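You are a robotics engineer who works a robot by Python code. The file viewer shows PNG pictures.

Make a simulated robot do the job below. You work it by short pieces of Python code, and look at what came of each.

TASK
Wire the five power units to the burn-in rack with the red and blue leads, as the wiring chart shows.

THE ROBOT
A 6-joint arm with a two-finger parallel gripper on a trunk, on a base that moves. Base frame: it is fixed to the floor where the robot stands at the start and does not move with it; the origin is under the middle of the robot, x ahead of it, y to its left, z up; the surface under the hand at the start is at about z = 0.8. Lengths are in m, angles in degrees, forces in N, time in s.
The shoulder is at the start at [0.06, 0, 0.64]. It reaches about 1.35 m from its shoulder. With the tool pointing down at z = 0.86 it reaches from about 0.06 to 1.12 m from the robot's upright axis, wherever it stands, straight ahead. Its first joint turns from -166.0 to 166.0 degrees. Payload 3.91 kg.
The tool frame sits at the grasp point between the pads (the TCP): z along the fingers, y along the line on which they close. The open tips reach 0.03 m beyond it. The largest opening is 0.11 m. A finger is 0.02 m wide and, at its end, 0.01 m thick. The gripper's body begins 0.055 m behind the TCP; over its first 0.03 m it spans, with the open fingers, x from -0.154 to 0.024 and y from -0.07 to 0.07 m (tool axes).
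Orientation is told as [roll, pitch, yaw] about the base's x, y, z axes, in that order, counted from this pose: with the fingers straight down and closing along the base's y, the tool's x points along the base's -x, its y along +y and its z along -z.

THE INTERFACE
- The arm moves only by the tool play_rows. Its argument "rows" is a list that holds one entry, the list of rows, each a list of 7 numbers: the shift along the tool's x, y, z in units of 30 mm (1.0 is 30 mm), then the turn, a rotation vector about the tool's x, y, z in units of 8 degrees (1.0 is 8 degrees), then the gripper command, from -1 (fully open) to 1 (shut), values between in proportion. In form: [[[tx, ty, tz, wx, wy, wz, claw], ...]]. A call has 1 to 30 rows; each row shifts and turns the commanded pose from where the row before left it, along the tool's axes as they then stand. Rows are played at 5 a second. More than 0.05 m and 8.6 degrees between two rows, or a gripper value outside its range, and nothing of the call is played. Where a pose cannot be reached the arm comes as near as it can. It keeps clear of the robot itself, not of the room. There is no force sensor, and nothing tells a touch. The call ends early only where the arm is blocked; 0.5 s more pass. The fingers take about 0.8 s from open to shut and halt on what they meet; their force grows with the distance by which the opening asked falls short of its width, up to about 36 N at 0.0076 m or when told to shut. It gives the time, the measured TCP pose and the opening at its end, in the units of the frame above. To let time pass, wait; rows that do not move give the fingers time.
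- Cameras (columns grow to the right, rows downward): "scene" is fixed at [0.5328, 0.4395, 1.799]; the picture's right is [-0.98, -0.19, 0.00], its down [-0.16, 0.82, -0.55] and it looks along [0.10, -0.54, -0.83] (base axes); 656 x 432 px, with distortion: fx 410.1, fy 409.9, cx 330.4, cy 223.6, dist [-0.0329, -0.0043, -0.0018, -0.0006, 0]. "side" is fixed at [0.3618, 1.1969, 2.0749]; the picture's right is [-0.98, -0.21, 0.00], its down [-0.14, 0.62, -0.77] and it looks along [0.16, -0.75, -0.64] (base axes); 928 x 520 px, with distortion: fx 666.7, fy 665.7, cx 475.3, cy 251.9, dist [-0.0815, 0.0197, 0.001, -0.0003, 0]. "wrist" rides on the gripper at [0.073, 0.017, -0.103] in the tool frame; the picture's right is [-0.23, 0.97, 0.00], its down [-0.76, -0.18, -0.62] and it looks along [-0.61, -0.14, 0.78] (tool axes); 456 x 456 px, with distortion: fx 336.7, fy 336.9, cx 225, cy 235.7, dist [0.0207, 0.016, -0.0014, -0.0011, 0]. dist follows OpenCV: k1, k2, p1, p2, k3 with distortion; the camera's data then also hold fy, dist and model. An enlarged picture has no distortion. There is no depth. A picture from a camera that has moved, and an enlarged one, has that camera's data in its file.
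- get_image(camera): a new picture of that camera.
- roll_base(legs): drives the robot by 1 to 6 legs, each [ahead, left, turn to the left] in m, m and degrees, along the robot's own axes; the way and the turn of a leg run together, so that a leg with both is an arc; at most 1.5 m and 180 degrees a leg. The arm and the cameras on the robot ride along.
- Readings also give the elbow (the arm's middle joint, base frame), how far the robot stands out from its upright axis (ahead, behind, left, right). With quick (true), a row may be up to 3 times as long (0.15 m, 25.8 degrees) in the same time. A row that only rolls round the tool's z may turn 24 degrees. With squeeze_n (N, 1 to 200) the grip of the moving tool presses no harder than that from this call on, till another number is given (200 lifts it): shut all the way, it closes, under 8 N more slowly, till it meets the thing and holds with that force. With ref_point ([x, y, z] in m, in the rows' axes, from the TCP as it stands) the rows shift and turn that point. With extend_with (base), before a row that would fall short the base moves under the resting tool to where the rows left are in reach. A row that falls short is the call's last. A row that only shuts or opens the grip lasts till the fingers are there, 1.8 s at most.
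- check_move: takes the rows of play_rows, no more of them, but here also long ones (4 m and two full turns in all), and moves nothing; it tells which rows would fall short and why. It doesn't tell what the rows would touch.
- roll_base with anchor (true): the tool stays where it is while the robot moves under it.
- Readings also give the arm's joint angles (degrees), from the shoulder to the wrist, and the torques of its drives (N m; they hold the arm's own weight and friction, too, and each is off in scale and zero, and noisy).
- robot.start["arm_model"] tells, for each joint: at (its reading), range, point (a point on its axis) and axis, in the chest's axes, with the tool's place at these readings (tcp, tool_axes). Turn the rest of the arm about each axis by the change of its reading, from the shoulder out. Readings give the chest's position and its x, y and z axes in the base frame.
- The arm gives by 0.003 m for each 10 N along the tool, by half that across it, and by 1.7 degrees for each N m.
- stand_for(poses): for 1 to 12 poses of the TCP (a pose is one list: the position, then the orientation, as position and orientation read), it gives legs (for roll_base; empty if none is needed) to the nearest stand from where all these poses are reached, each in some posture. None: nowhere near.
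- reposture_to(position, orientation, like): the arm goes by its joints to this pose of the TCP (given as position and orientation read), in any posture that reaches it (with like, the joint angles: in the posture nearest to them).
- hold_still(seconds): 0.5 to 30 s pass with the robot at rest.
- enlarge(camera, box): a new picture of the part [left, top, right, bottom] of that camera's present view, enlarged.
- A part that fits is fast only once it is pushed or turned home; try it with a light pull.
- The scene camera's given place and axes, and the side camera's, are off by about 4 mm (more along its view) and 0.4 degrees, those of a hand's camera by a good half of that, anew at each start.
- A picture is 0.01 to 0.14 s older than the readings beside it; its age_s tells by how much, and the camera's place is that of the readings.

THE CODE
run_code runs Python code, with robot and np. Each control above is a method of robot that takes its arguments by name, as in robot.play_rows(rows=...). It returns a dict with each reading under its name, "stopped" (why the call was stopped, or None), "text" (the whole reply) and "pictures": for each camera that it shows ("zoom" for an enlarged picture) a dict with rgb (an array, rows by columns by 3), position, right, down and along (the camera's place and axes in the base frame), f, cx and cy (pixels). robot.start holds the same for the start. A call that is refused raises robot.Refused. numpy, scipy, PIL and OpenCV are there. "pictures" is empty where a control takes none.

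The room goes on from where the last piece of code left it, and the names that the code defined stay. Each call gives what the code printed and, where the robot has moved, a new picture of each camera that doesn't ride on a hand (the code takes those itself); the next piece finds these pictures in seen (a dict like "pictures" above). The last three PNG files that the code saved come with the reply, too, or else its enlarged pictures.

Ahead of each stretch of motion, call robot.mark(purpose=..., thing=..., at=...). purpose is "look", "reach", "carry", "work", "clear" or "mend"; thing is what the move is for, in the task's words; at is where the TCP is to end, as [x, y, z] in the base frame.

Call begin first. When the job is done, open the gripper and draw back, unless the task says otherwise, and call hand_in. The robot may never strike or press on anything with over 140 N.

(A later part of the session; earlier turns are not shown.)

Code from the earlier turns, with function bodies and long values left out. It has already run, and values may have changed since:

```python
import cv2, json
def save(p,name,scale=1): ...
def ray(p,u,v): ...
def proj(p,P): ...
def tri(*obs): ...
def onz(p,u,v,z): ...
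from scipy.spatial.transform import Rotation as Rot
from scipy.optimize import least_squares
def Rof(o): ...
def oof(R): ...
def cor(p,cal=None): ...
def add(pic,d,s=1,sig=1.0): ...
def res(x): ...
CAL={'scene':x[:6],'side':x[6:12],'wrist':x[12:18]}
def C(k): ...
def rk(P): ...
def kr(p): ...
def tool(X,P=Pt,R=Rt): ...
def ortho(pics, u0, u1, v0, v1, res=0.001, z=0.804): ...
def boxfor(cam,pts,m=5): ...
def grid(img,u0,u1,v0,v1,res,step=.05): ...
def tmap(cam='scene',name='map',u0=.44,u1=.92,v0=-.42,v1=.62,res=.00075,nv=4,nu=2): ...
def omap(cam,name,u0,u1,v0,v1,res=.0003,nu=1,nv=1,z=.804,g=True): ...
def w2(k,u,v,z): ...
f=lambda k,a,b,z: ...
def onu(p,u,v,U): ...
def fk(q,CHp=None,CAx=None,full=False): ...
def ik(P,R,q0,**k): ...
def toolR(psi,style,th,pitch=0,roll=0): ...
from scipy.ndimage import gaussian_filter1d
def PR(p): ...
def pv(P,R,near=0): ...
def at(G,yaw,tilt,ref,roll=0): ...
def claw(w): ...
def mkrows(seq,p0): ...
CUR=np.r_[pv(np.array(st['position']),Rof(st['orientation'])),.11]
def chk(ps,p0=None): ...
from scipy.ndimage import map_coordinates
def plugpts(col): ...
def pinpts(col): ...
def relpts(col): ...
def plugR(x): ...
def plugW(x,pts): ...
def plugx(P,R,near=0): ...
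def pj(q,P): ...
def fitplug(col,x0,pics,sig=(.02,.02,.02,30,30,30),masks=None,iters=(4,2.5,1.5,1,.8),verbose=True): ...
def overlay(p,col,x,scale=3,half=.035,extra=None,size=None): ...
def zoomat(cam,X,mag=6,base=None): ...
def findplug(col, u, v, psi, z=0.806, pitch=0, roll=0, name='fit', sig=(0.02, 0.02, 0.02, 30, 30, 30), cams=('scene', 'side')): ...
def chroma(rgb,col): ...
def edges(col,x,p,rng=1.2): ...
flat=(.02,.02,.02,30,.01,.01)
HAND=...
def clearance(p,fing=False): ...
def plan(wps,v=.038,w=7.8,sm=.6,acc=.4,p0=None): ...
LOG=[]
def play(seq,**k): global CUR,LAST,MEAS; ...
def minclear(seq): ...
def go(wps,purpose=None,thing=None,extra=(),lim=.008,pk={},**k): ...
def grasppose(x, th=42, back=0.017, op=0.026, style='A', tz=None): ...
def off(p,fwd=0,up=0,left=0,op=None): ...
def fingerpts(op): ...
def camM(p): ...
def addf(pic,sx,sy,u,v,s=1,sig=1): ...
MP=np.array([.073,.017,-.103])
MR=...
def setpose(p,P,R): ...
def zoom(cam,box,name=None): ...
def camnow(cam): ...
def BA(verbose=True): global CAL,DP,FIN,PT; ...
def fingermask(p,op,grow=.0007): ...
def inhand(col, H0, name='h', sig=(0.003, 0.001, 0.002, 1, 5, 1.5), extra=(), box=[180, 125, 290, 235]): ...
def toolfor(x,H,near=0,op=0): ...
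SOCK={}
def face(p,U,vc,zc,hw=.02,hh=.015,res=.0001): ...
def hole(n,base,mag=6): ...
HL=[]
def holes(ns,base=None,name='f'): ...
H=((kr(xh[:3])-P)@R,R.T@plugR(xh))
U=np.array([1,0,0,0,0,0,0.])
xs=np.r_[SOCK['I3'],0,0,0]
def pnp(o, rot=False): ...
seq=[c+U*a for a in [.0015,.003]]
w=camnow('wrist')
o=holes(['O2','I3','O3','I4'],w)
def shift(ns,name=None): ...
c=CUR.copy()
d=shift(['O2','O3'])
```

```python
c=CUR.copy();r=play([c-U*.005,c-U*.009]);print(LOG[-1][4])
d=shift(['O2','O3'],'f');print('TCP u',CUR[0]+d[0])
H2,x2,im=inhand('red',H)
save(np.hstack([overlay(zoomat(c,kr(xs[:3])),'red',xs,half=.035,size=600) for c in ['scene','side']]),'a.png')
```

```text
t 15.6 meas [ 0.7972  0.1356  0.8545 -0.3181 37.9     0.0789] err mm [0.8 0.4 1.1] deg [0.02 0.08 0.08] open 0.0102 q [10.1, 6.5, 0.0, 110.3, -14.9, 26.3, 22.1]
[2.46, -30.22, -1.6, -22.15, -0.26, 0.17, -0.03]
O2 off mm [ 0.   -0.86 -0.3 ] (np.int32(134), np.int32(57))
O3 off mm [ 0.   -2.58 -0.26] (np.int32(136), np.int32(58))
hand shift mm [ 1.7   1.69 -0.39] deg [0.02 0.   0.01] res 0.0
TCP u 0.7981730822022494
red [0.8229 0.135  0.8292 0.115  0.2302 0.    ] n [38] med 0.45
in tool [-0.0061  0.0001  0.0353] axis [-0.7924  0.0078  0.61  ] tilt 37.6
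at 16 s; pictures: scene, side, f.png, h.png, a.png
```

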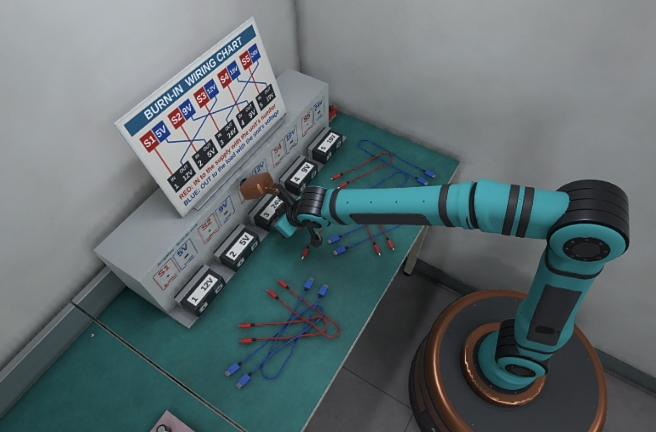

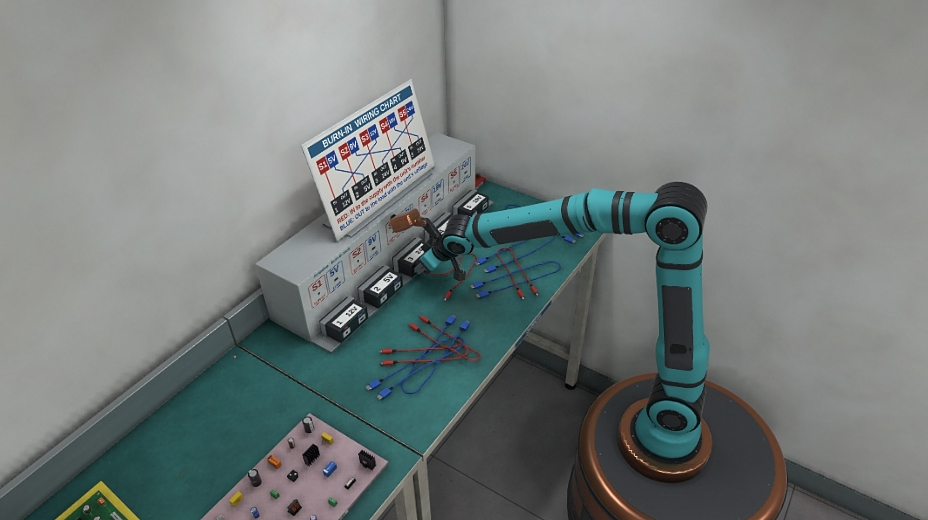

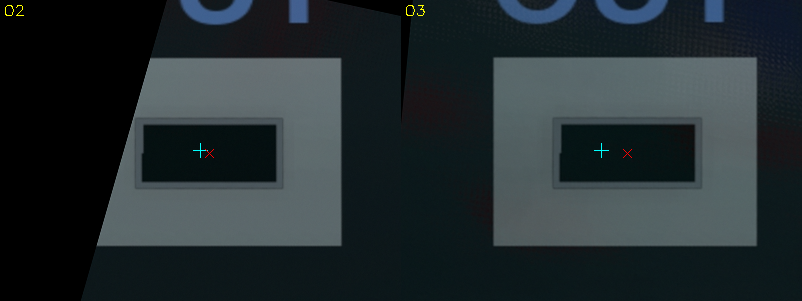

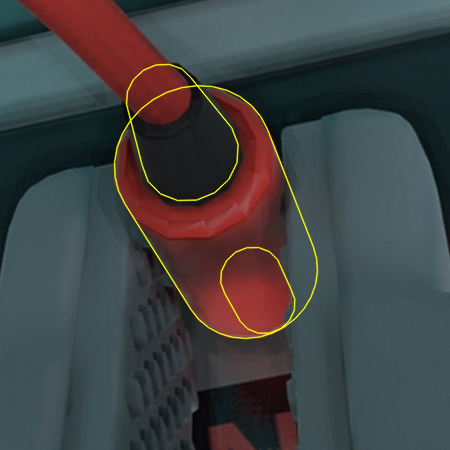

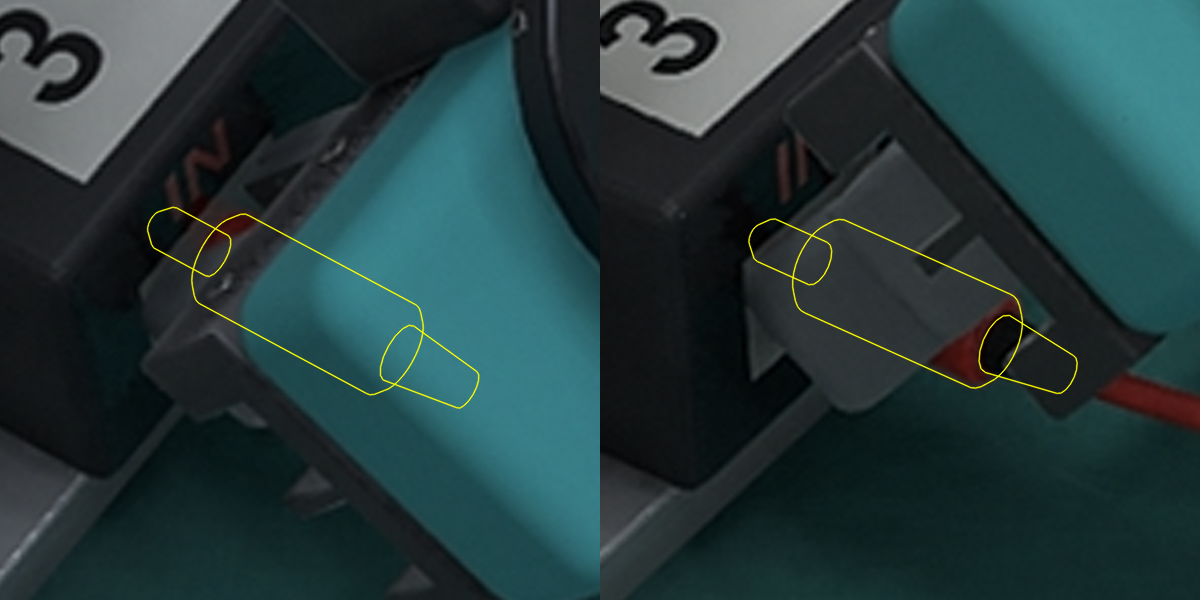

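```python
TZ=.7995
xn,im,_=findplug('red',.77,-.12,62,sig=flat)
def grasppose(x,th=42,back=None,op=.026,style='A',tz=None):
    t=np.radians(th);d=np.array([np.cos(np.radians(x[3])),np.sin(np.radians(x[3]))])
    if back is None: back=.02*np.cos(t)+.003 if style=='A' else .015
    fwd=.03*np.sin(t)-.01*np.cos(t) if style=='A' else .025*np.sin(t)
    down=.03*np.cos(t)+.01*np.sin(t)
    uv=x[:2]-d*(back+fwd)
    return np.r_[uv,(TZ if tz is None else tz)+down,x[3] if style=='A' else x[3]-180,th if style=='A' else -th,0,op]
def release(thing,op=.026,d=(0,0,0)):
    c=CUR.copy();c[:3]+=d;robot.mark(purpose='clear',thing=thing,at=[float(a) for a in kr(c[:3])])
    c2=c.copy();c2[6]=op;return play([c,c2]) if np.any(d) else play([c2])
xn=np.r_[.7772,-.1086,.8055,62,0,0]
release('red plug in unit 3 IN',d=(.0012,.0008,0))
g=grasppose(xn,38);c=CUR.copy()
r=go([off(c,-.015,.035),off(g,-.012,.065),off(g,-.008,.02)],'reach','red lead for unit 5')
x,im1,_=findplug('red',.8118,.1366,0,z=.8286,name=None,sig=(.005,.005,.005,2,2,2))
z=zoomat('wrist',kr(xn[:3]),4);xw=fitplug('red',xn,[z],flat)
x,im2,pics=findplug('red',.77,-.12,62,sig=flat,name=None)
save(np.vstack([im1,im2]),'fit.png');save(overlay(z,'red',xw,half=.02),'h.png')
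m=tmap()
```

```text
red [ 0.7761 -0.1073  0.807  62.3954  0.     -0.    ] n [83] med 0.17
t 16.8 meas [ 0.7959  0.1366  0.8546 -0.0795 37.9     0.    ] err mm [-1.8  0.7  1.2] deg [0.25 0.08 0.  ] open 0.0263 q [10.0, 6.5, 0.0, 110.3, -15.0, 26.6, 22.1]
11 rows {'table': 0.078, 'wall': 0.063, 'units': 0.034, 'rack': 0.025, 'chart': 0.057} {'table': 0.0195, 'units': 0.006, 'rack': 0.081}
t 19.4 meas [ 0.7587 -0.1433  0.8498 61.7825 38.3     0.0785] err mm [-1.  -1.7  0.5] deg [-0.22  0.3   0.08] open 0.0263 q [43.9, 13.2, 0.0, 102.1, 42.0, 67.4, -102.9]
red [ 0.8249  0.1363  0.8283 -0.2896 -2.3458  0.    ] n [81, 81] med 0.62
red [ 0.7772 -0.109   0.8047 62.358  -0.0005  0.0001] n [64] med 0.62
red [ 0.7772 -0.1088  0.8049 62.2153  0.     -0.0001] n [77, 82] med 0.47
at 19 s; pictures: scene, side, fit.png, h.png, map.png
```

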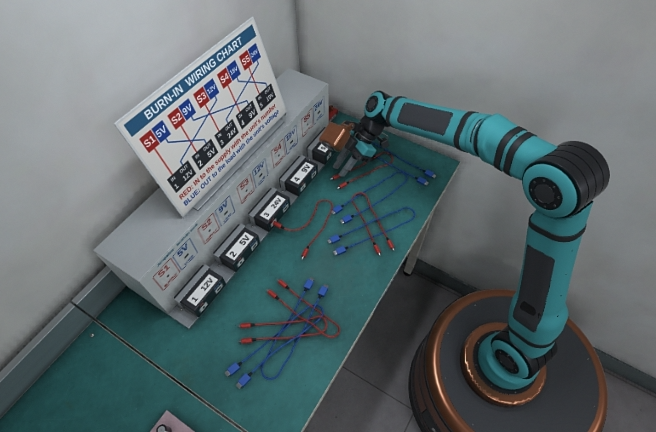

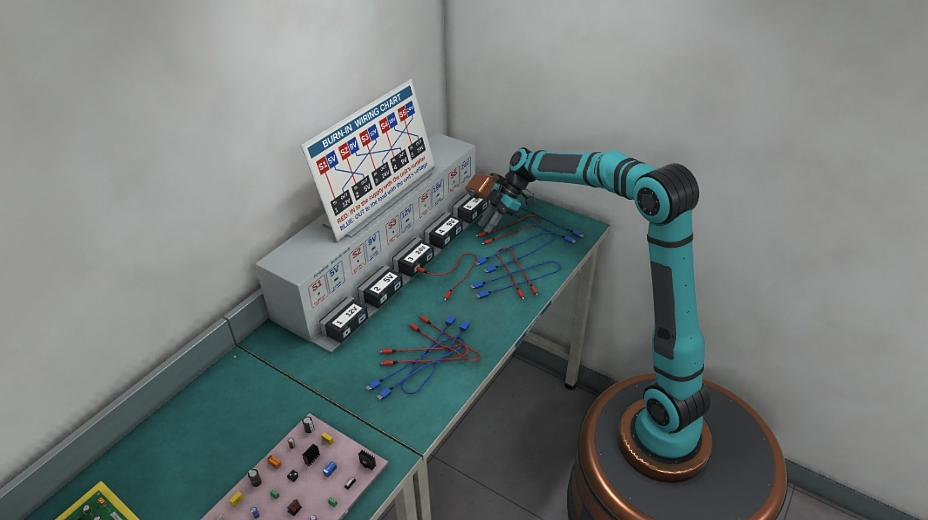

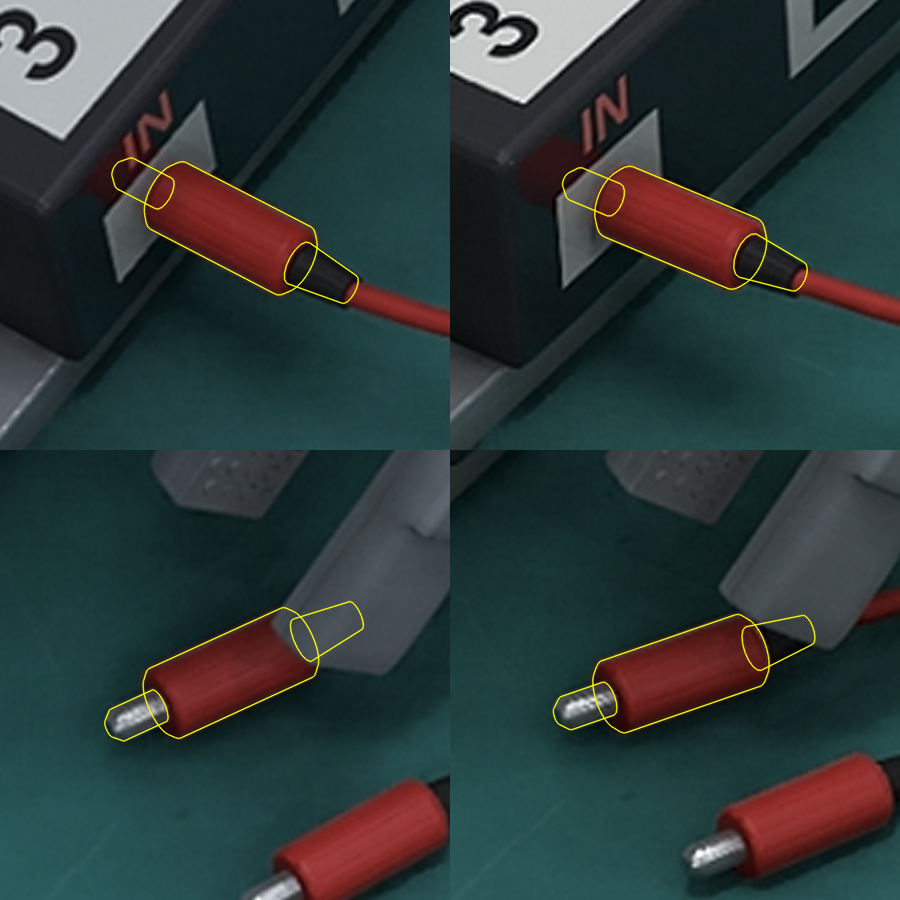

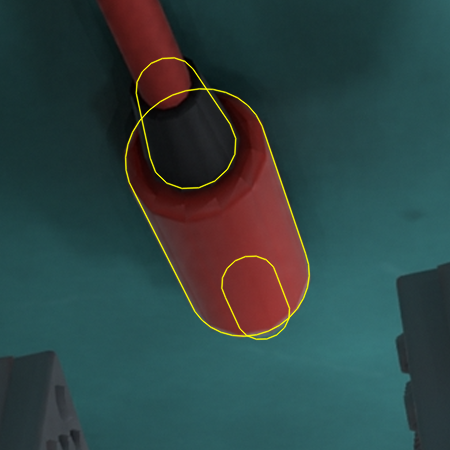

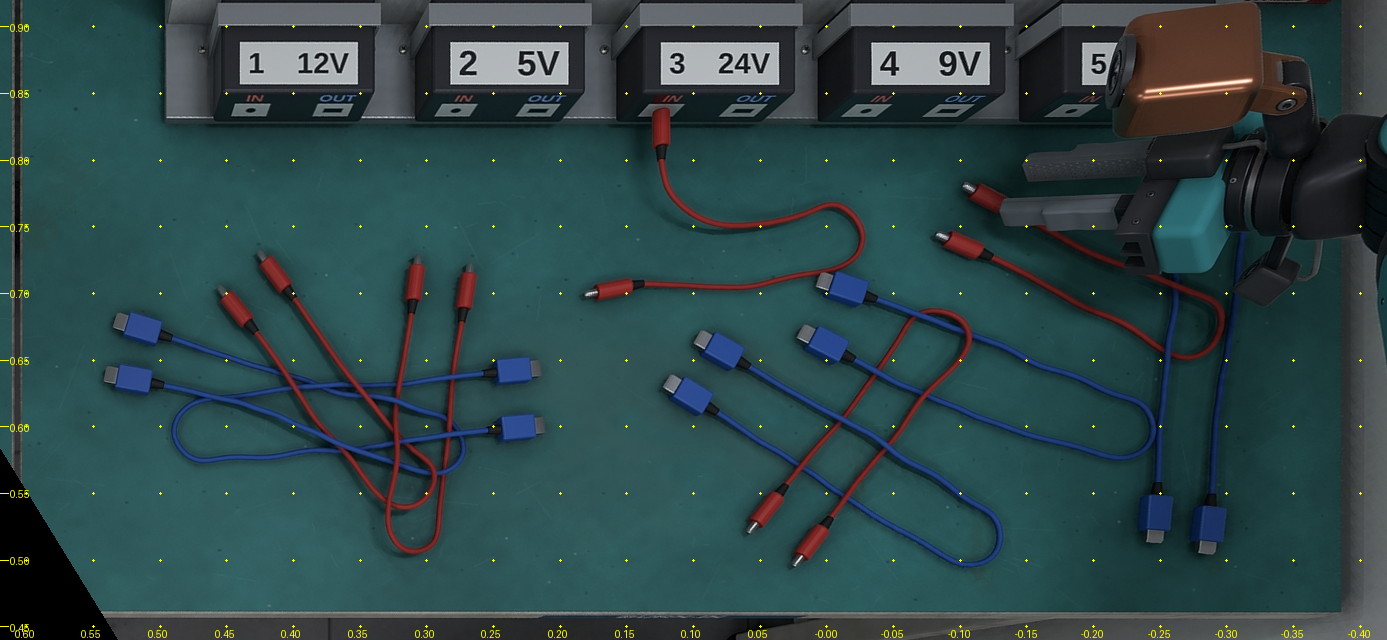

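```python
HAND=np.vstack([HAND,[[x,y,z] for x,z in [(.06,-.095),(.088,-.115),(.1,-.135)] for y in(0,.035)]])
def shifted(p,d):
    q=cor(p);P=kr(p['cur'][:3])+[0,0,-.025];dR=Rot.from_rotvec(kr(np.radians(d[3:]))).as_matrix()
    q['position']=P+kr(d[:3])+dR@(q['position']-P)
    for a in('right','down','along'): q[a]=dR@q[a]
    return q
def marks(n):
    s=SOCK[n];o=[]
    if n[0] in 'IO':
        a,b=.013,.00935
        for t in np.linspace(-.9,.9,13): o+=[(s+[0,t*a,b],[0,0,1]),(s+[0,t*a,-b],[0,0,-1])]
        for t in np.linspace(-.85,.85,11): o+=[(s+[0,a,t*b],[0,1,0]),(s+[0,-a,t*b],[0,-1,0])]
    else:
        a,zt,zb=FRAME
        for t in np.linspace(-.8,.8,15): o+=[(s+[0,t*a,zt],[0,0,1]),(s+[0,t*a,zb],[0,0,-1])]
        for t in np.linspace(zb+.006,zt-.006,21): o+=[(s+[0,a,t],[0,1,0]),(s+[0,-a,t],[0,-1,0])]
    return np.array([m[0] for m in o]),np.array([m[1] for m in o],float)
def handmask(p,op):
    q=cor(p);P,R=PR(p['cur']);m=np.zeros(p['rgb'].shape[:2],np.uint8)
    for s in(-1,1):
        for z0,z1,t in [(.031,.01,.012),(.012,-.05,.019)]:
            pts=np.array([[x,s*y,z] for x in(-.011,.011) for y in(op/2-.001,op/2+t) for z in(z0,z1)])
            cv2.fillConvexPoly(m,cv2.convexHull(pj(q,P+pts@R.T).astype(np.int32)),1)
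    pts=np.array([[x,y,z] for x in(-.024,.0245) for y in(-.06,.06) for z in(-.0545,-.075)]);cv2.fillConvexPoly(m,cv2.convexHull(pj(q,P+pts@R.T).astype(np.int32)),1)
    return m
def faceloc(tn,name='f',d0=None,verbose=True):
    base=camnow('wrist');s=SOCK[tn];pics={}
    for n,c in SOCK.items():
        if (n[0] in 'IO')==(tn[0] in 'IO') and abs(c[1]-s[1])<.16:
            uv=proj(cor(base),kr(c))
            if -15<uv[0]<471 and -15<uv[1]<471: pics[n]=zoomat('wrist',kr(c),4 if n[0] in 'IO' else 2.4,base)
    d=np.zeros(6) if d0 is None else np.array(d0,float);M={n:handmask(p,LAST['opening']) for n,p in pics.items()}
    G={n:cv2.GaussianBlur(p['rgb'].astype(np.float32),(0,0),.8) for n,p in pics.items()}
    for rng in(.0045,.002,.001,.0007):
        E={}
        for n,p in pics.items():
            X,N=marks(n);q=shifted(p,d);ss=np.linspace(-rng,rng,61);e=[]
            for x_,n_ in zip(X,N):
                L=x_+ss[:,None]*n_;uv=pj(q,kr(L))
                if uv.min()<2 or uv.max()>453 or M[n][int(uv[30,1]),int(uv[30,0])]: continue
                c=np.stack([map_coordinates(G[n][...,k],[uv[:,1],uv[:,0]],order=1) for k in range(3)],1)
                if n[0] in 'IO':
                    g=-np.gradient(gaussian_filter1d(c[:,0],1));m=int(np.argmax(g));hi=c[max(m-6,0)];
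                    if c[:m+1,0].max()-c[m:,0].min()<25 or abs(hi[0]-hi[2])>.35*hi.max(): continue
                else:
                    g=(c[:,0]-c[:,1]) if n[0]=='S' else (c[:,2]-c[:,0]);g=g-np.percentile(g,15);m=int(np.argmax(g))
                    if g[m]<8 or g[m]>90: continue
                if m<3 or m>57: continue
                lo,hi_=m,m
                while lo>0 and g[lo-1]>.5*g[m]: lo-=1
                while hi_<60 and g[hi_+1]>.5*g[m]: hi_+=1
                w_=g[lo:hi_+1]-.5*g[m];t=(w_@ss[lo:hi_+1])/w_.sum();a=pj(q,kr(x_+t*n_));tg=pj(q,kr(x_+t*n_+.001*np.cross([1,0,0],n_)))-a;k=np.linalg.norm(tg)
                e.append(np.r_[x_,a,np.array([tg[1],-tg[0]])/k/k])
            if e: E[n]=np.array(e)
        def r(y): return np.concatenate([((pj(shifted(pics[n],y),kr(e[:,:3]))-e[:,3:5])*e[:,5:7]).sum(1)/.1 for n,e in E.items()]+[y[:3]/.003,y[3:]/.3])
        so=least_squares(r,d,x_scale=[.001]*3+[.1]*3,loss='soft_l1' if rng>.003 else 'cauchy');d=so.x
    if verbose: print('hand shift mm',(d[:3]*1e3).round(2),'deg',d[3:].round(2),{n:len(e) for n,e in E.items()},'med',np.median(abs(so.fun[:-6])).round(2))
    ims=[]
    for n,p in pics.items():
        q=shifted(p,d);q['cam']='none';CAL['none']=np.zeros(6);im,vs,zs=face(q,*SOCK[n],**({} if n[0] in 'IO' else dict(hw=.035,hh=.045,res=.0002)))
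        h,w_=im.shape[:2];cv2.drawMarker(im,(w_//2,h//2),(0,255,255),cv2.MARKER_CROSS,15,1);cv2.putText(im,n,(3,15),0,.5,(255,255,0))
        for x_ in marks(n)[0]: cv2.circle(im,(int(round((vs[0]-x_[1])/(vs[0]-vs[1]))),int(round((zs[0]-x_[2])/(zs[0]-zs[1])))),1,(255,255,0),-1)
        ims.append(im)
    if name: save(np.hstack(ims),name+'.png')
    return d
def truepose(d):
    P,R=PR(CUR);P0=P+[0,0,-.025];dR=Rot.from_rotvec(kr(np.radians(d[3:]))).as_matrix();return P0+kr(d[:3])+dR@(P-P0),dR@R
def grip(g,x,thing,col):
    seq=plan([g],v=.012);robot.mark(purpose='reach',thing=thing,at=[float(a) for a in kr(g[:3])])
    print(minclear(seq));play(np.vstack([seq,np.r_[g[:6],0]]))
    P,R=PR(CUR);H=((kr(x[:3])-P)@R,R.T@plugR(x));H[0][1]=0
    return H
def prepose(n,H,gap=.013,near=0): return toolfor(np.r_[SOCK[n]+[-gap,0,0],0,0,0],H,near)
def aim(n,col,H,**k):
    d=faceloc(n);H2,x,_=inhand(col,H,**k);P,R=truepose(d);x=plugx(P+R@H2[0],R@H2[1]);tip=rk(plugW(x,[[.009,0,0]])[0])
    print('plug',x,'tip-socket mm',((tip-SOCK[n])*1e3).round(2));return H2,x,tip,d
xn=np.r_[.7772,-.1089,.8047,62.3,0,0];g=grasppose(xn,38,tz=.7989)
H=grip(g,xn,'red lead for unit 5','red')
assert .009<LAST['opening']<.012
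pre=prepose('I5',H);c=CUR.copy()
r=go([off(c,0,.02),pre+[-.018,.008,.002,12,0,0,0],pre],'carry','red lead to unit 5 IN',v=.025,lim=.004)
H,x,tip,d=aim('I5','red',H,sig=(.001,.001,.002,1,3,1))
```

```text
({'table': 0.057, 'wall': 0.064, 'units': 0.03, 'rack': 0.044, 'chart': 0.065}, {'table': -0.0011, 'units': 0.0278, 'rack': 0.1028})
t 20.9 meas [ 0.7628 -0.1359  0.8289 62.3589 38.     -0.0788] err mm [-0.7 -1.   0.2] deg [ 0.06  0.   -0.08] open 0.0102 q [43.2, 14.1, 0.0, 103.1, 42.3, 65.7, -104.1]
10 rows {'table': 0.067, 'wall': 0.07, 'units': 0.031, 'rack': 0.034, 'chart': 0.061} {'table': 0.0088, 'units': 0.0152, 'rack': 0.0902}
t 23.4 meas [ 0.7819 -0.1653  0.8527  0.2968 38.2002 -0.1572] err mm [-0.5 -1.9  0.1] deg [ 0.3   0.2  -0.16] open 0.0102 q [37.9, 6.7, 0.0, 110.2, 23.2, 28.1, -34.8]
hand shift mm [ 0.23 -0.48 -0.61] deg [-0.13 -0.04  0.41] {'O4': 46, 'I5': 2, 'O5': 48} med 0.08
red [ 0.8131 -0.1631  0.8283  0.9847  0.7959  0.    ] n [37] med 0.51
in tool [-0.0092  0.0003  0.038 ] axis [-0.7964  0.0172  0.6046] tilt 37.2
plug [ 0.8133 -0.1633  0.8277  1.3918  0.8319 -0.134 ] tip-socket mm [-2.46  0.29 -0.77]
at 23 s; pictures: scene, side, f.png, h.png
```

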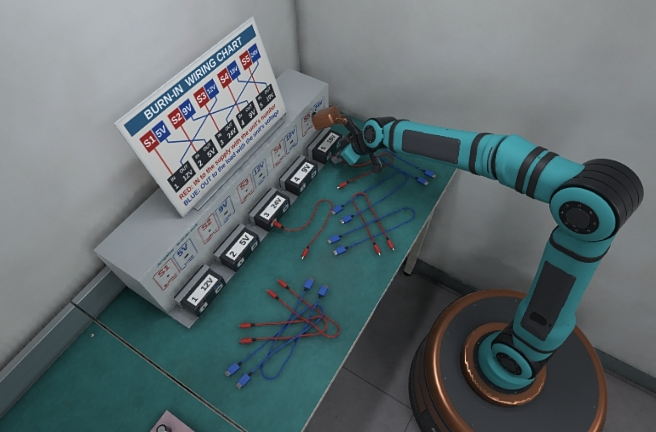

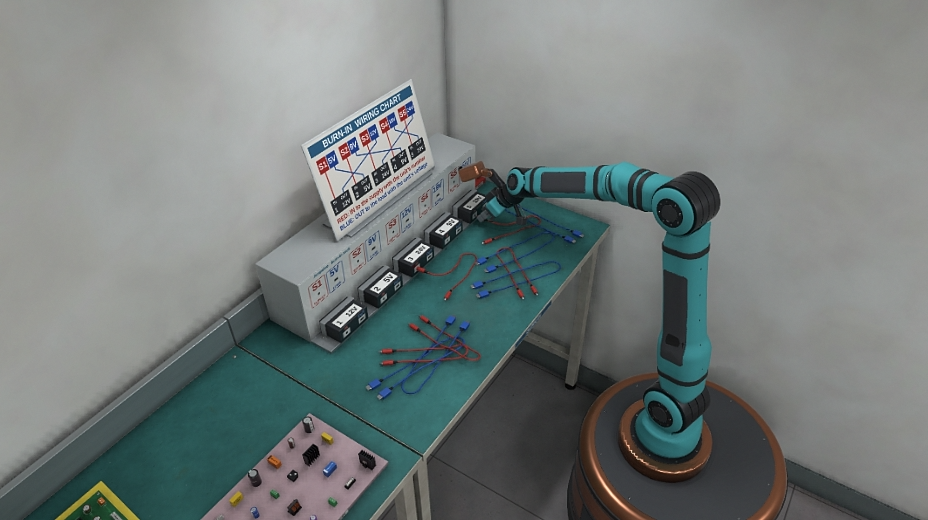

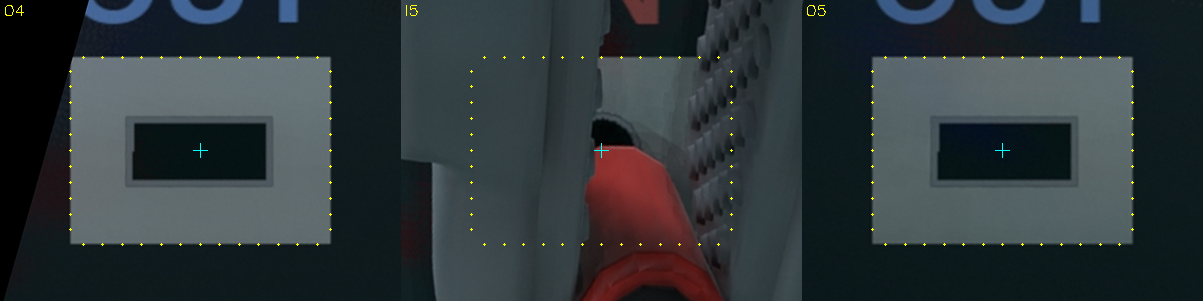

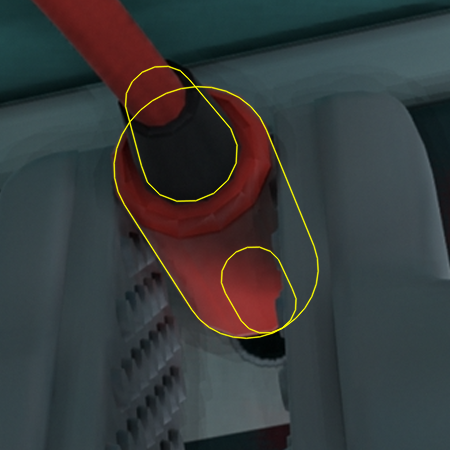

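```python
def insert(n,col,H,x,tip,thing,over=.0065,rot=None):
    gap=SOCK[n][0]-x[0];e=SOCK[n]-tip;c=CUR.copy()
    if rot is not None:
        P,R=PR(c);T=P+R@(H[0]+H[1][:,0]*.009);dR=Rot.from_rotvec(kr(np.radians(rot))).as_matrix();c[:6]=pv(T+dR@(P-T),dR@R,c[3])
    c[1:3]+=e[1:]
    a=gap-.009;st_=[max(a-.002,0)*.6] if (np.hypot(*e[1:])>.0005 or rot is not None) else []
    st_+=list(np.linspace(a+.0005,gap,4))
    robot.mark(purpose='work',thing=thing,at=[float(a) for a in kr((c+U*gap)[:3])])
    play([c+U*a for a in st_]);lag=CUR[0]-MEAS[0];print('lag',round(lag*1e3,1),'torque',LOG[-1][4][5],'before',LOG[-2][4][5])
    if lag>.0052: print('NOT IN');return False
    play([c+U*(gap+over*k) for k in(.4,.75,1)]);print('torque',LOG[-1][4][5])
    H2,x2,tip2,d=aim(n,col,H,name=None,sig=(.001,.001,.002,1,3,1));g2=SOCK[n][0]-x2[0];print('gap at push %.1f'%(g2*1e3))
    if g2>.0012: print('NOT HOME');return False
    c=CUR.copy();b=d[0]-.0014;lat=np.r_[0,d[1:3]*.5,0,0,0,0]
    play([c+U*b*.55+lat*.5,c+U*b+lat]);print('torque',LOG[-1][4][5])
    H3,x3,tip3,d3=aim(n,col,H2,sig=(.001,.001,.002,1,3,1));g3=SOCK[n][0]-x3[0];print('gap at pull %.1f, hand held back by %.1f'%(g3*1e3,d3[0]*1e3))
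    global DREL;DREL=d3[:3]*[.8,.5,.5]
    return g3-g2<.0008
print(insert('I5','red',H,x,tip,'push red plug into unit 5 IN'))
```

```text
t 24.6 meas [ 0.7892 -0.1643  0.8533 -0.1405 37.6    -0.0792] err mm [-4.7 -0.6 -0.1] deg [-0.14 -0.4  -0.08] open 0.0102 q [37.5, 7.5, 0.0, 109.1, 21.4, 28.6, -32.4]
lag 4.7 torque -2.12 before -0.97
t 25.3 meas [ 0.7954 -0.1642  0.8536 -0.0795 37.4     0.    ] err mm [-5.  -0.5  0.2] deg [-0.08 -0.6   0.  ] open 0.0102 q [37.4, 7.9, 0.0, 108.5, 21.2, 28.9, -32.1]
torque -3.01
hand shift mm [-5.57  0.11 -0.2 ] deg [-0.01  0.47  0.04] {'O4': 34, 'I5': 2, 'O5': 48} med 0.03
red [ 0.8311 -0.1635  0.829   0.5716  1.5833  0.    ] n [36] med 0.36
in tool [-0.0092  0.0001  0.0381] axis [-0.8047  0.01    0.5936] tilt 36.4
plug [ 0.8255 -0.1634  0.8286  0.6141  1.1147 -0.0028] tip-socket mm [9.73 0.08 0.17]
gap at push -0.7
t 26.0 meas [ 0.7951 -0.1641  0.8532 -0.2029 38.1002 -0.1574] err mm [ 1.7 -0.5 -0.1] deg [-0.2   0.1  -0.16] open 0.0102 q [37.5, 7.7, 0.0, 108.9, 21.9, 28.0, -32.9]
torque 0.49
hand shift mm [ 1.38  0.07 -0.35] deg [-0.11  0.05  0.02] {'O4': 34, 'I5': 2, 'O5': 48} med 0.04
red [ 0.8241 -0.1635  0.8289  0.5439  1.5479  0.    ] n [36] med 0.48
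in tool [-0.0092  0.0001  0.0381] axis [-0.8043  0.0095  0.5941] tilt 36.5
plug [ 0.8255 -0.1634  0.8286  0.5619  1.497  -0.1059] tip-socket mm [9.72 0.06 0.21]
gap at pull -0.7, hand held back by 1.4
True
at 26 s; pictures: scene, side, f.png, h.png
```

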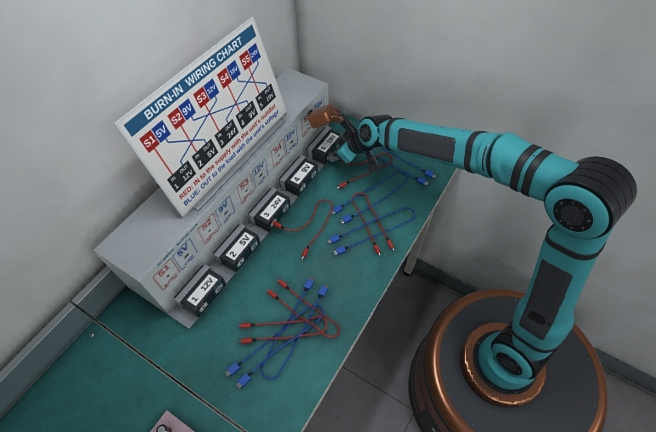

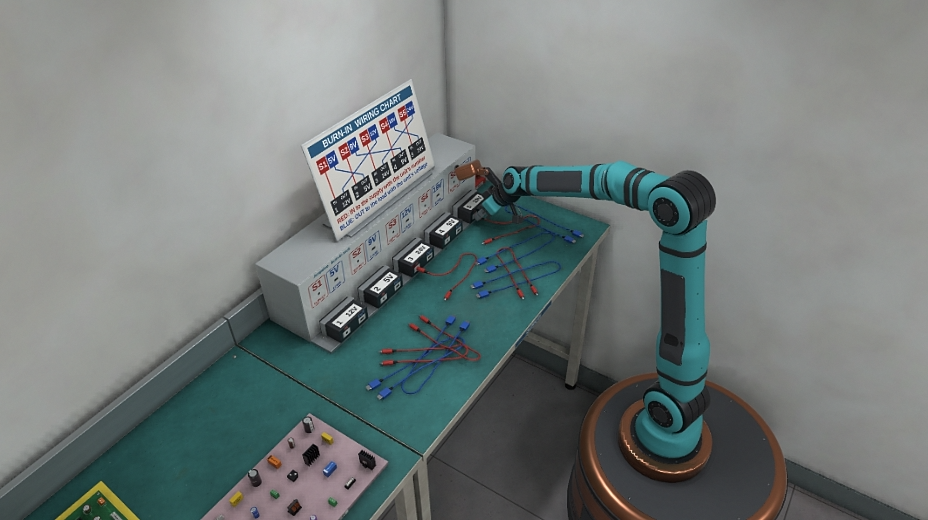

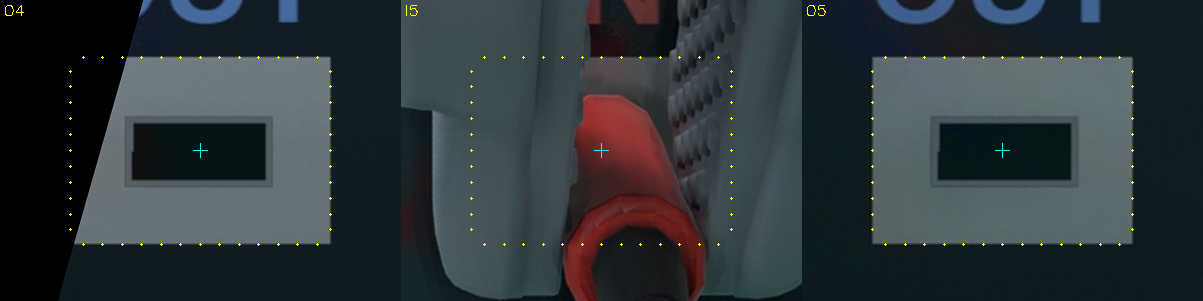

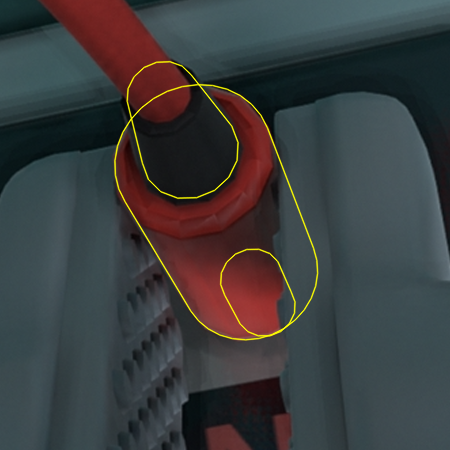

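```python
xn=np.r_[.5235,-.2464,.8042,175.8,0,0]
g=grasppose(xn,15,op=.03,style='B');print(g)
release('red plug in unit 5 IN',d=DREL);c=CUR.copy()
m1=off(c,-.015,.035);m2=g+[.03,.01,.06,0,8,0,0]
r=go([m1,m2,g+[0,0,.02,0,0,0,0]],'reach','blue lead for unit 5')
x,im1,_=findplug('red',.8118,-.1634,0,z=.8286,name=None,sig=(.005,.005,.005,2,2,2))
z=zoomat('wrist',kr(xn[:3]),4);xw=fitplug('blue',xn,[z],flat,masks=[fingermask(z,LAST['opening'])])
x,im2,pics=findplug('blue',.536,-.247,176,sig=flat,name=None)
save(np.vstack([im1,im2]),'fit.png');save(overlay(z,'blue',xw,half=.025),'h.png')
P,R=PR(CUR);ims=[]
for cam in ['scene','side']:
    z=zoomat(cam,P+R@[.08,.017,-.11]);q=cor(z);uv=pj(q,P+R@[.08,.017,-.11]);k=2.5
    im=cv2.warpAffine(z['rgb'],np.array([[k,0,300-k*uv[0]],[0,k,300-k*uv[1]]]),(600,600),flags=cv2.INTER_CUBIC)
    for e in (pj(q,P+np.vstack([HAND[-6:],MP])@R.T)-uv)*k+300: cv2.drawMarker(im,(int(round(e[0])),int(round(e[1]))),(0,255,255),cv2.MARKER_CROSS,7,1)
    ims.append(im)
save(np.hstack(ims),'a.png')
```

```text
[  0.5449  -0.248    0.8311  -4.2    -15.       0.       0.03  ]
t 26.6 meas [ 0.7935 -0.1629  0.8538  0.0968 38.2002 -0.1572] err mm [-1.   0.7  0.7] deg [ 0.1   0.2  -0.16] open 0.0264 q [37.6, 7.7, 0.0, 109.0, 22.8, 28.1, -34.1]
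10 rows {'table': 0.079, 'wall': 0.07, 'units': 0.067, 'rack': 0.029, 'chart': 0.06} {'table': 0.0195, 'units': 0.0101, 'rack': 0.0851}
t 29.2 meas [  0.5448  -0.248    0.8519  -4.1284 -14.8001  -0.1934] err mm [-0.1 -0.   0.8] deg [ 0.07  0.2  -0.19] open 0.0298 q [47.4, 3.5, 0.0, 110.1, -5.8, 79.9, -20.9]
red [ 0.8256 -0.165   0.8276 -1.3379 -1.1685 -0.    ] n [82, 80] med 0.39
blue [  0.5205  -0.2447   0.8038 174.6391   0.0001   0.0001] n [95] med 0.84
blue [  0.5221  -0.2446   0.8045 175.7657   0.       0.0007] n [71, 75] med 0.65
at 29 s; pictures: scene, side, fit.png, h.png, a.png
```

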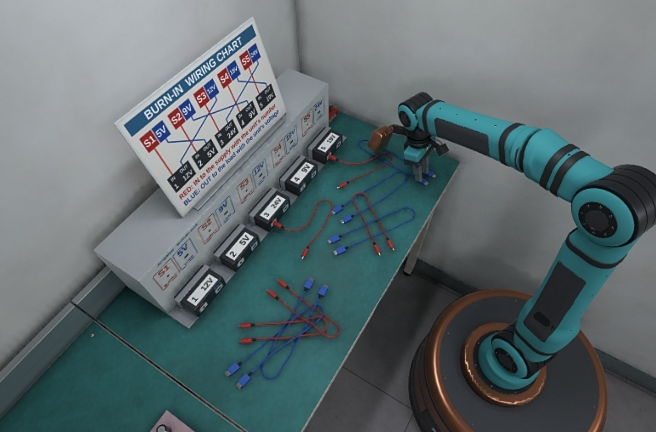

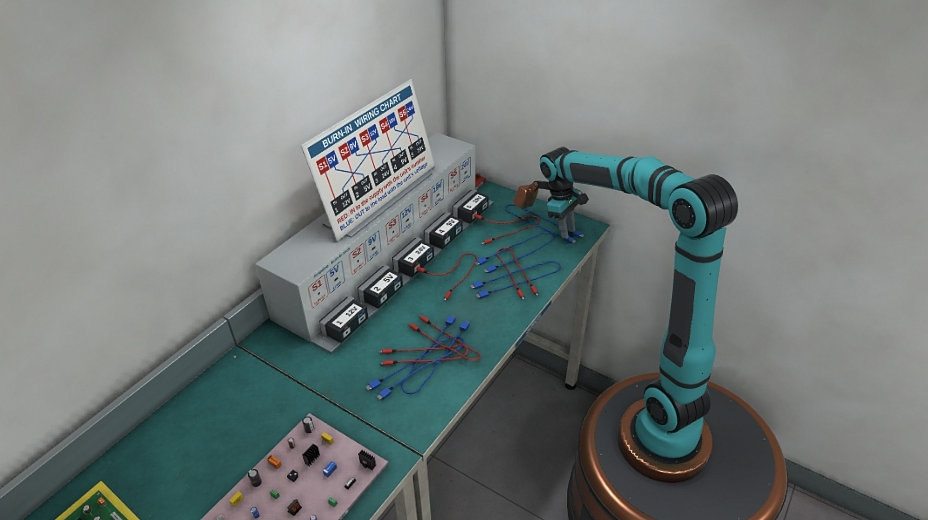

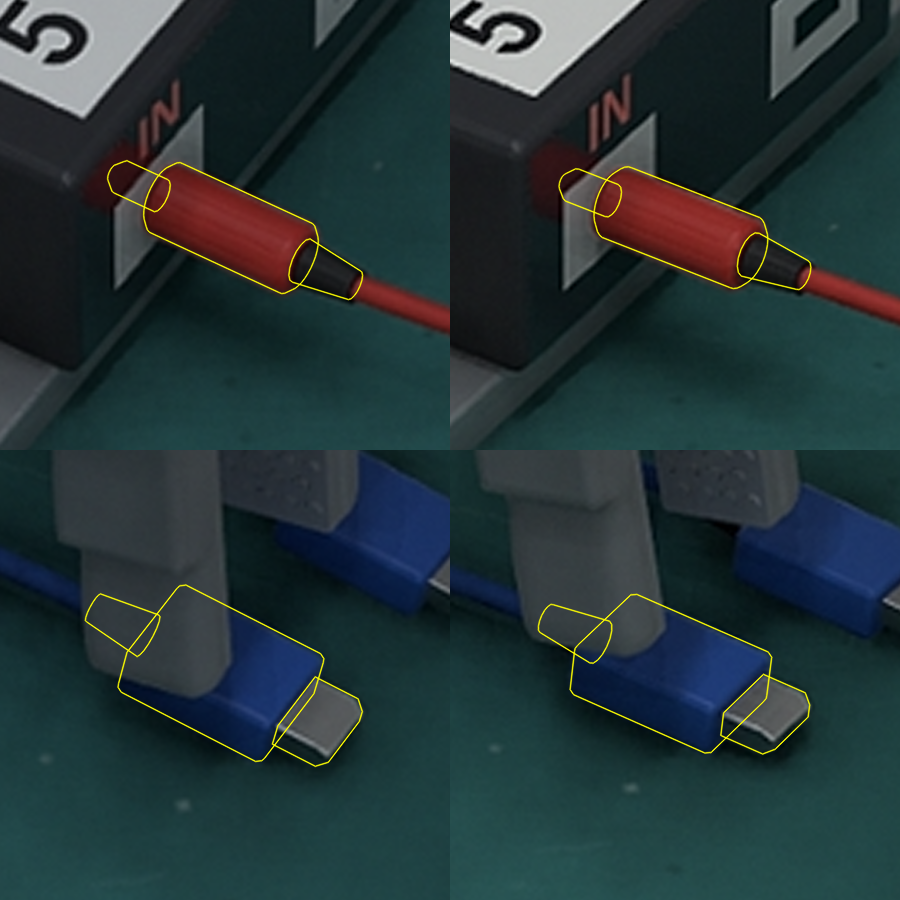

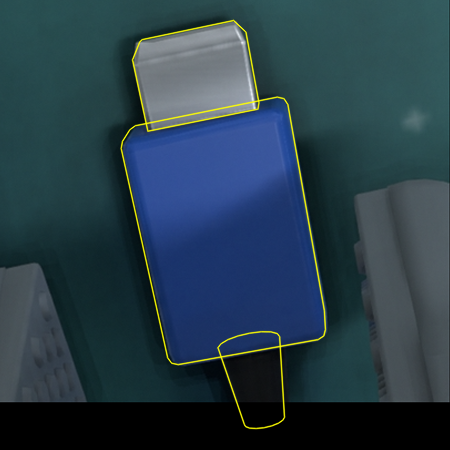

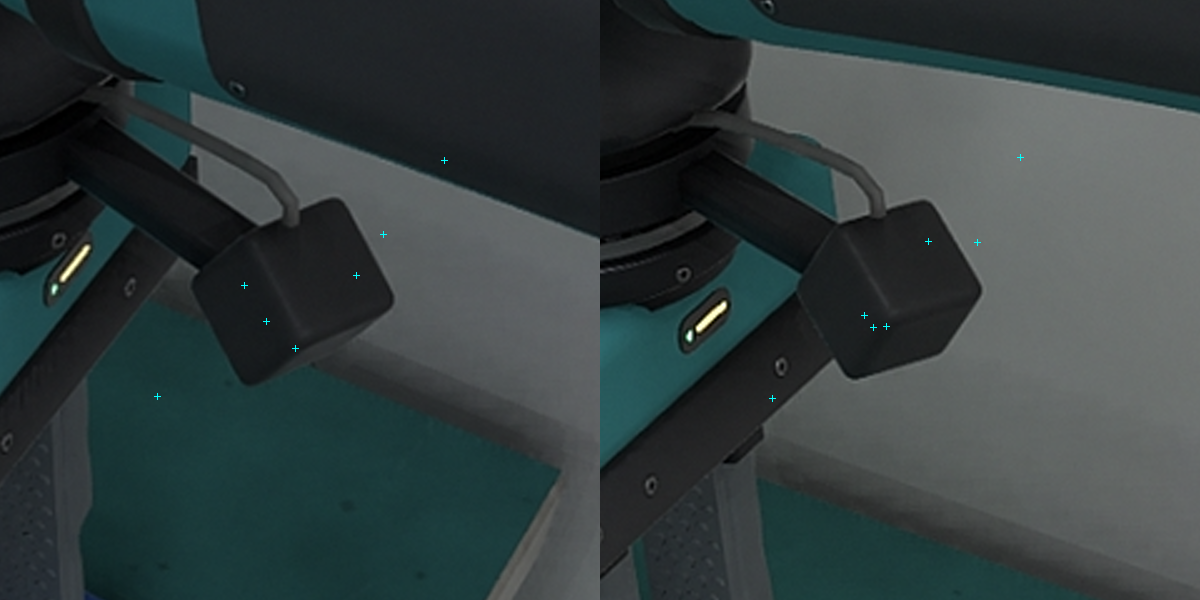

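```python
HAND=np.vstack([HAND[:-6],[MP+MR@np.array([a,b,c]) for a in(-.013,.013) for b in(-.013,.013) for c in(0,-.026)]])
xn=np.r_[.521,-.2447,.8039,175.3,0,0];g=grasppose(xn,15,op=.03,style='B',tz=.7992)
H=grip(g,xn,'blue lead for unit 5','blue');assert .014<LAST['opening']<.019
H,x,_=inhand('blue',H,sig=(.001,.001,.001,1,2,1),box=[150,60,300,210])
pre=prepose('O5',H,gap=.052,near=-180);print(pre);c=CUR.copy();z0=c[2]
wp=[np.r_[.548,-.235,z0+.03,-10,-15,0,0],np.r_[.58,-.165,z0+.048,-65,-15,0,0],np.r_[.66,-.155,z0+.048,-115,-15,0,0],np.r_[.725,-.205,z0+.036,-162,-15,0,0],pre]
r=go(wp,'carry','blue lead to unit 5 OUT',v=.025,sm=1.2)
w=camnow('wrist');save(w,'w.png',2)
H,x,tip,d=aim('O5','blue',H,sig=(.001,.001,.001,1,2,1),box=[150,60,300,210])
```

```text
({'table': 0.059, 'wall': 0.07, 'units': 0.102, 'rack': 0.177, 'chart': 0.158}, {'table': -0.0008, 'units': 0.2544, 'rack': 0.3294})
t 30.8 meas [  0.5419  -0.2481   0.8322  -4.5795 -14.8      0.    ] err mm [-0.5 -1.7  1.4] deg [0.12 0.2  0.  ] open 0.017 q [47.6, 4.0, 0.0, 111.8, -5.7, 78.0, -20.5]
blue [  0.5211  -0.245    0.8038 177.1892   1.5697  -0.1437] n [42] med 0.51
in tool [ 0.0136 -0.0003  0.0316] axis [ 0.9721 -0.033   0.2321] tilt 13.4
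[   0.7522   -0.2231    0.8562 -181.8885  -13.4264   -0.0919    0.    ]
25 rows {'table': 0.067, 'wall': 0.035, 'units': 0.059, 'rack': 0.075, 'chart': 0.104} {'table': 0.0076, 'units': 0.0548, 'rack': 0.1298}
t 36.3 meas [   0.7505   -0.2241    0.8557 -181.7259  -13.4001    0.1946] err mm [-1.7 -1.  -0.5] deg [0.16 0.03 0.29] open 0.017 q [41.3, 11.2, 0.0, 99.9, 5.1, 56.0, 158.7]
hand shift mm [ 0.32 -0.72 -0.44] deg [-0.11 -0.1   0.31] {'I5': 25, 'O5': 48} med 0.09
blue [ 0.7722 -0.2233  0.8279 -0.3957  1.0902 -0.0109] n [41] med 0.33
in tool [ 0.0129 -0.0003  0.0321] axis [ 0.9766 -0.0261  0.2136] tilt 12.3
plug [ 0.7725 -0.224   0.8275 -0.0845  1.1879 -0.1217] tip-socket mm [-43.25  -0.56  -0.88]
at 36 s; pictures: scene, side, w.png, f.png, h.png
```

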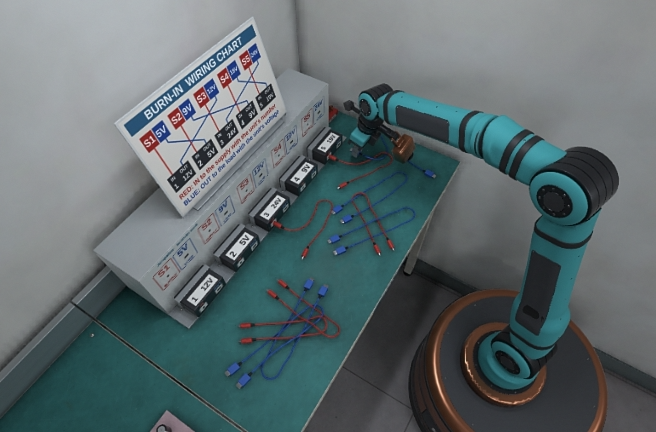

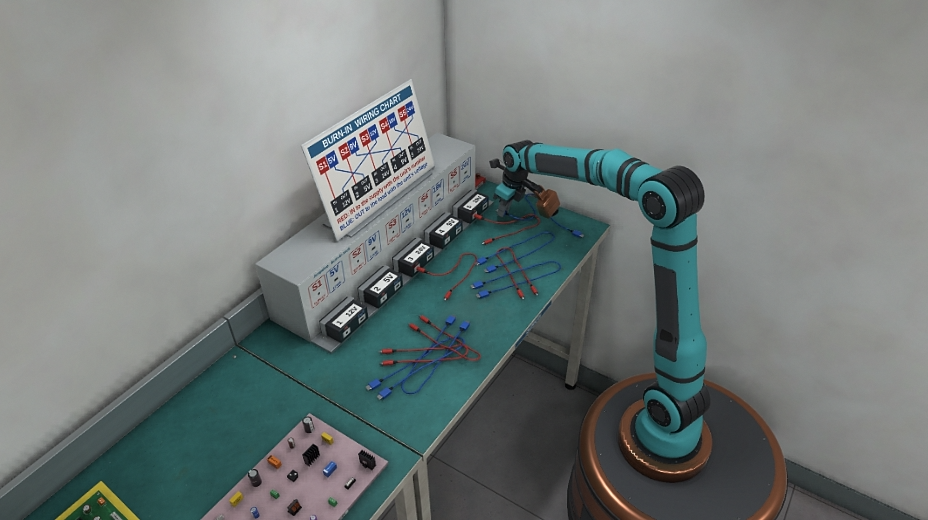

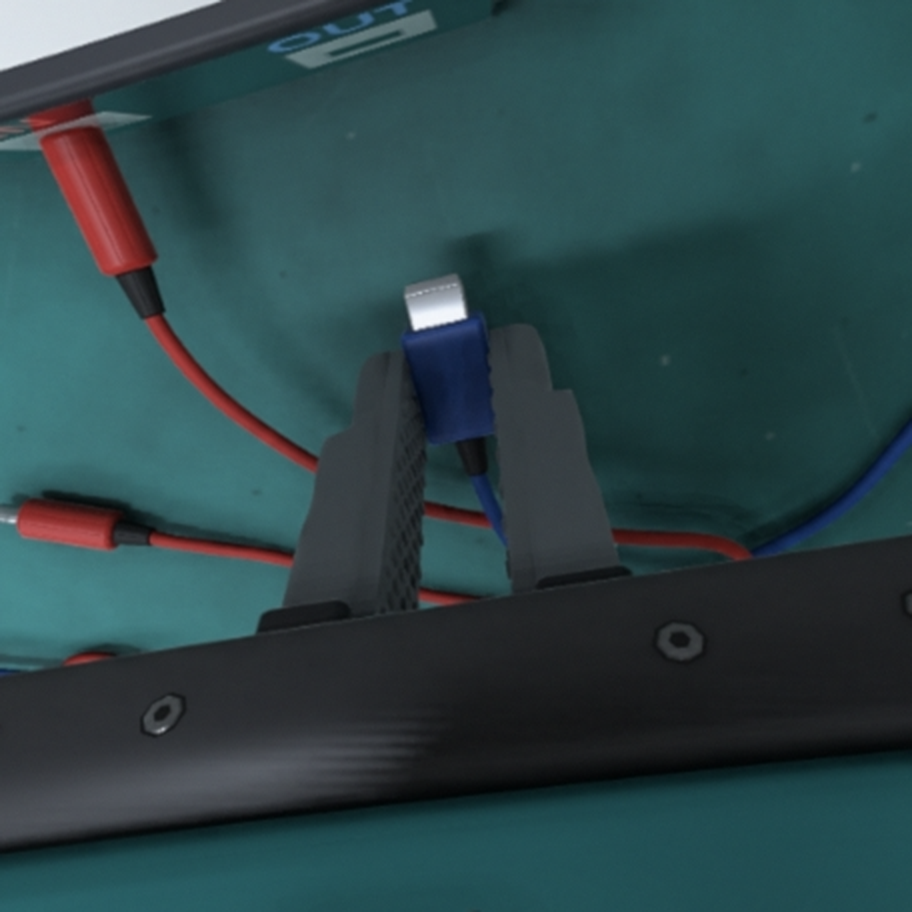

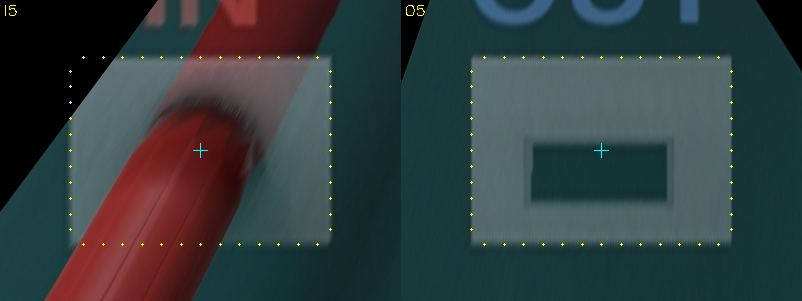

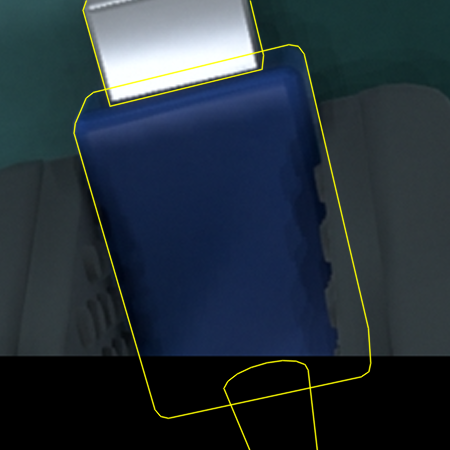

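```python
def squareH(H):
    t=np.arctan2(H[1][2,0],H[1][0,0]);ax=np.array([np.cos(t),0,np.sin(t)]);y=np.array([0,np.sign(H[1][1,1]),0.])
    return (H[0]*[1,0,1],np.stack([ax,y,np.cross(ax,y)],1))
Pg,Rg=PR(g);H0=squareH(((kr(xn[:3])-Pg)@Rg,Rg.T@plugR(xn)));print(H0[0],H0[1][:,0])
P,R=PR(CUR);x0=plugx(P+R@H0[0],R@H0[1]);print(x0)
z=zoomat('wrist',plugW(x0,[[-.01,0,0]])[0],3.5)
x1=fitplug('blue',x0,[z],(.001,.001,.001,.3,3,.3),masks=[fingermask(z,LAST['opening'],.0012)],iters=(1.5,1,.7))
Pt_,Rt_=truepose(d);xt=plugx(Pt_+Rt_@H0[0],Rt_@H0[1]);print(xt)
save(np.vstack([np.hstack([overlay(z,'blue',x,half=.025,size=600) for x in (x0,x1)]),np.hstack([overlay(zoomat(c,kr(xt[:3])),'blue',xt,half=.03,size=600) for c in ['scene','side']])]),'a.png')
```

```text
[0.0138 0.     0.0315] [0.9659 0.     0.2588]
[ 0.7729 -0.2237  0.8287 -1.8859 -1.5736  0.0919]
blue [ 0.7724 -0.2235  0.8285 -0.3079 -0.8331  0.265 ] n [56] med 0.4
[ 0.7733 -0.2243  0.8283 -1.5799 -1.4731 -0.0164]
at 36 s; pictures: a.png
```

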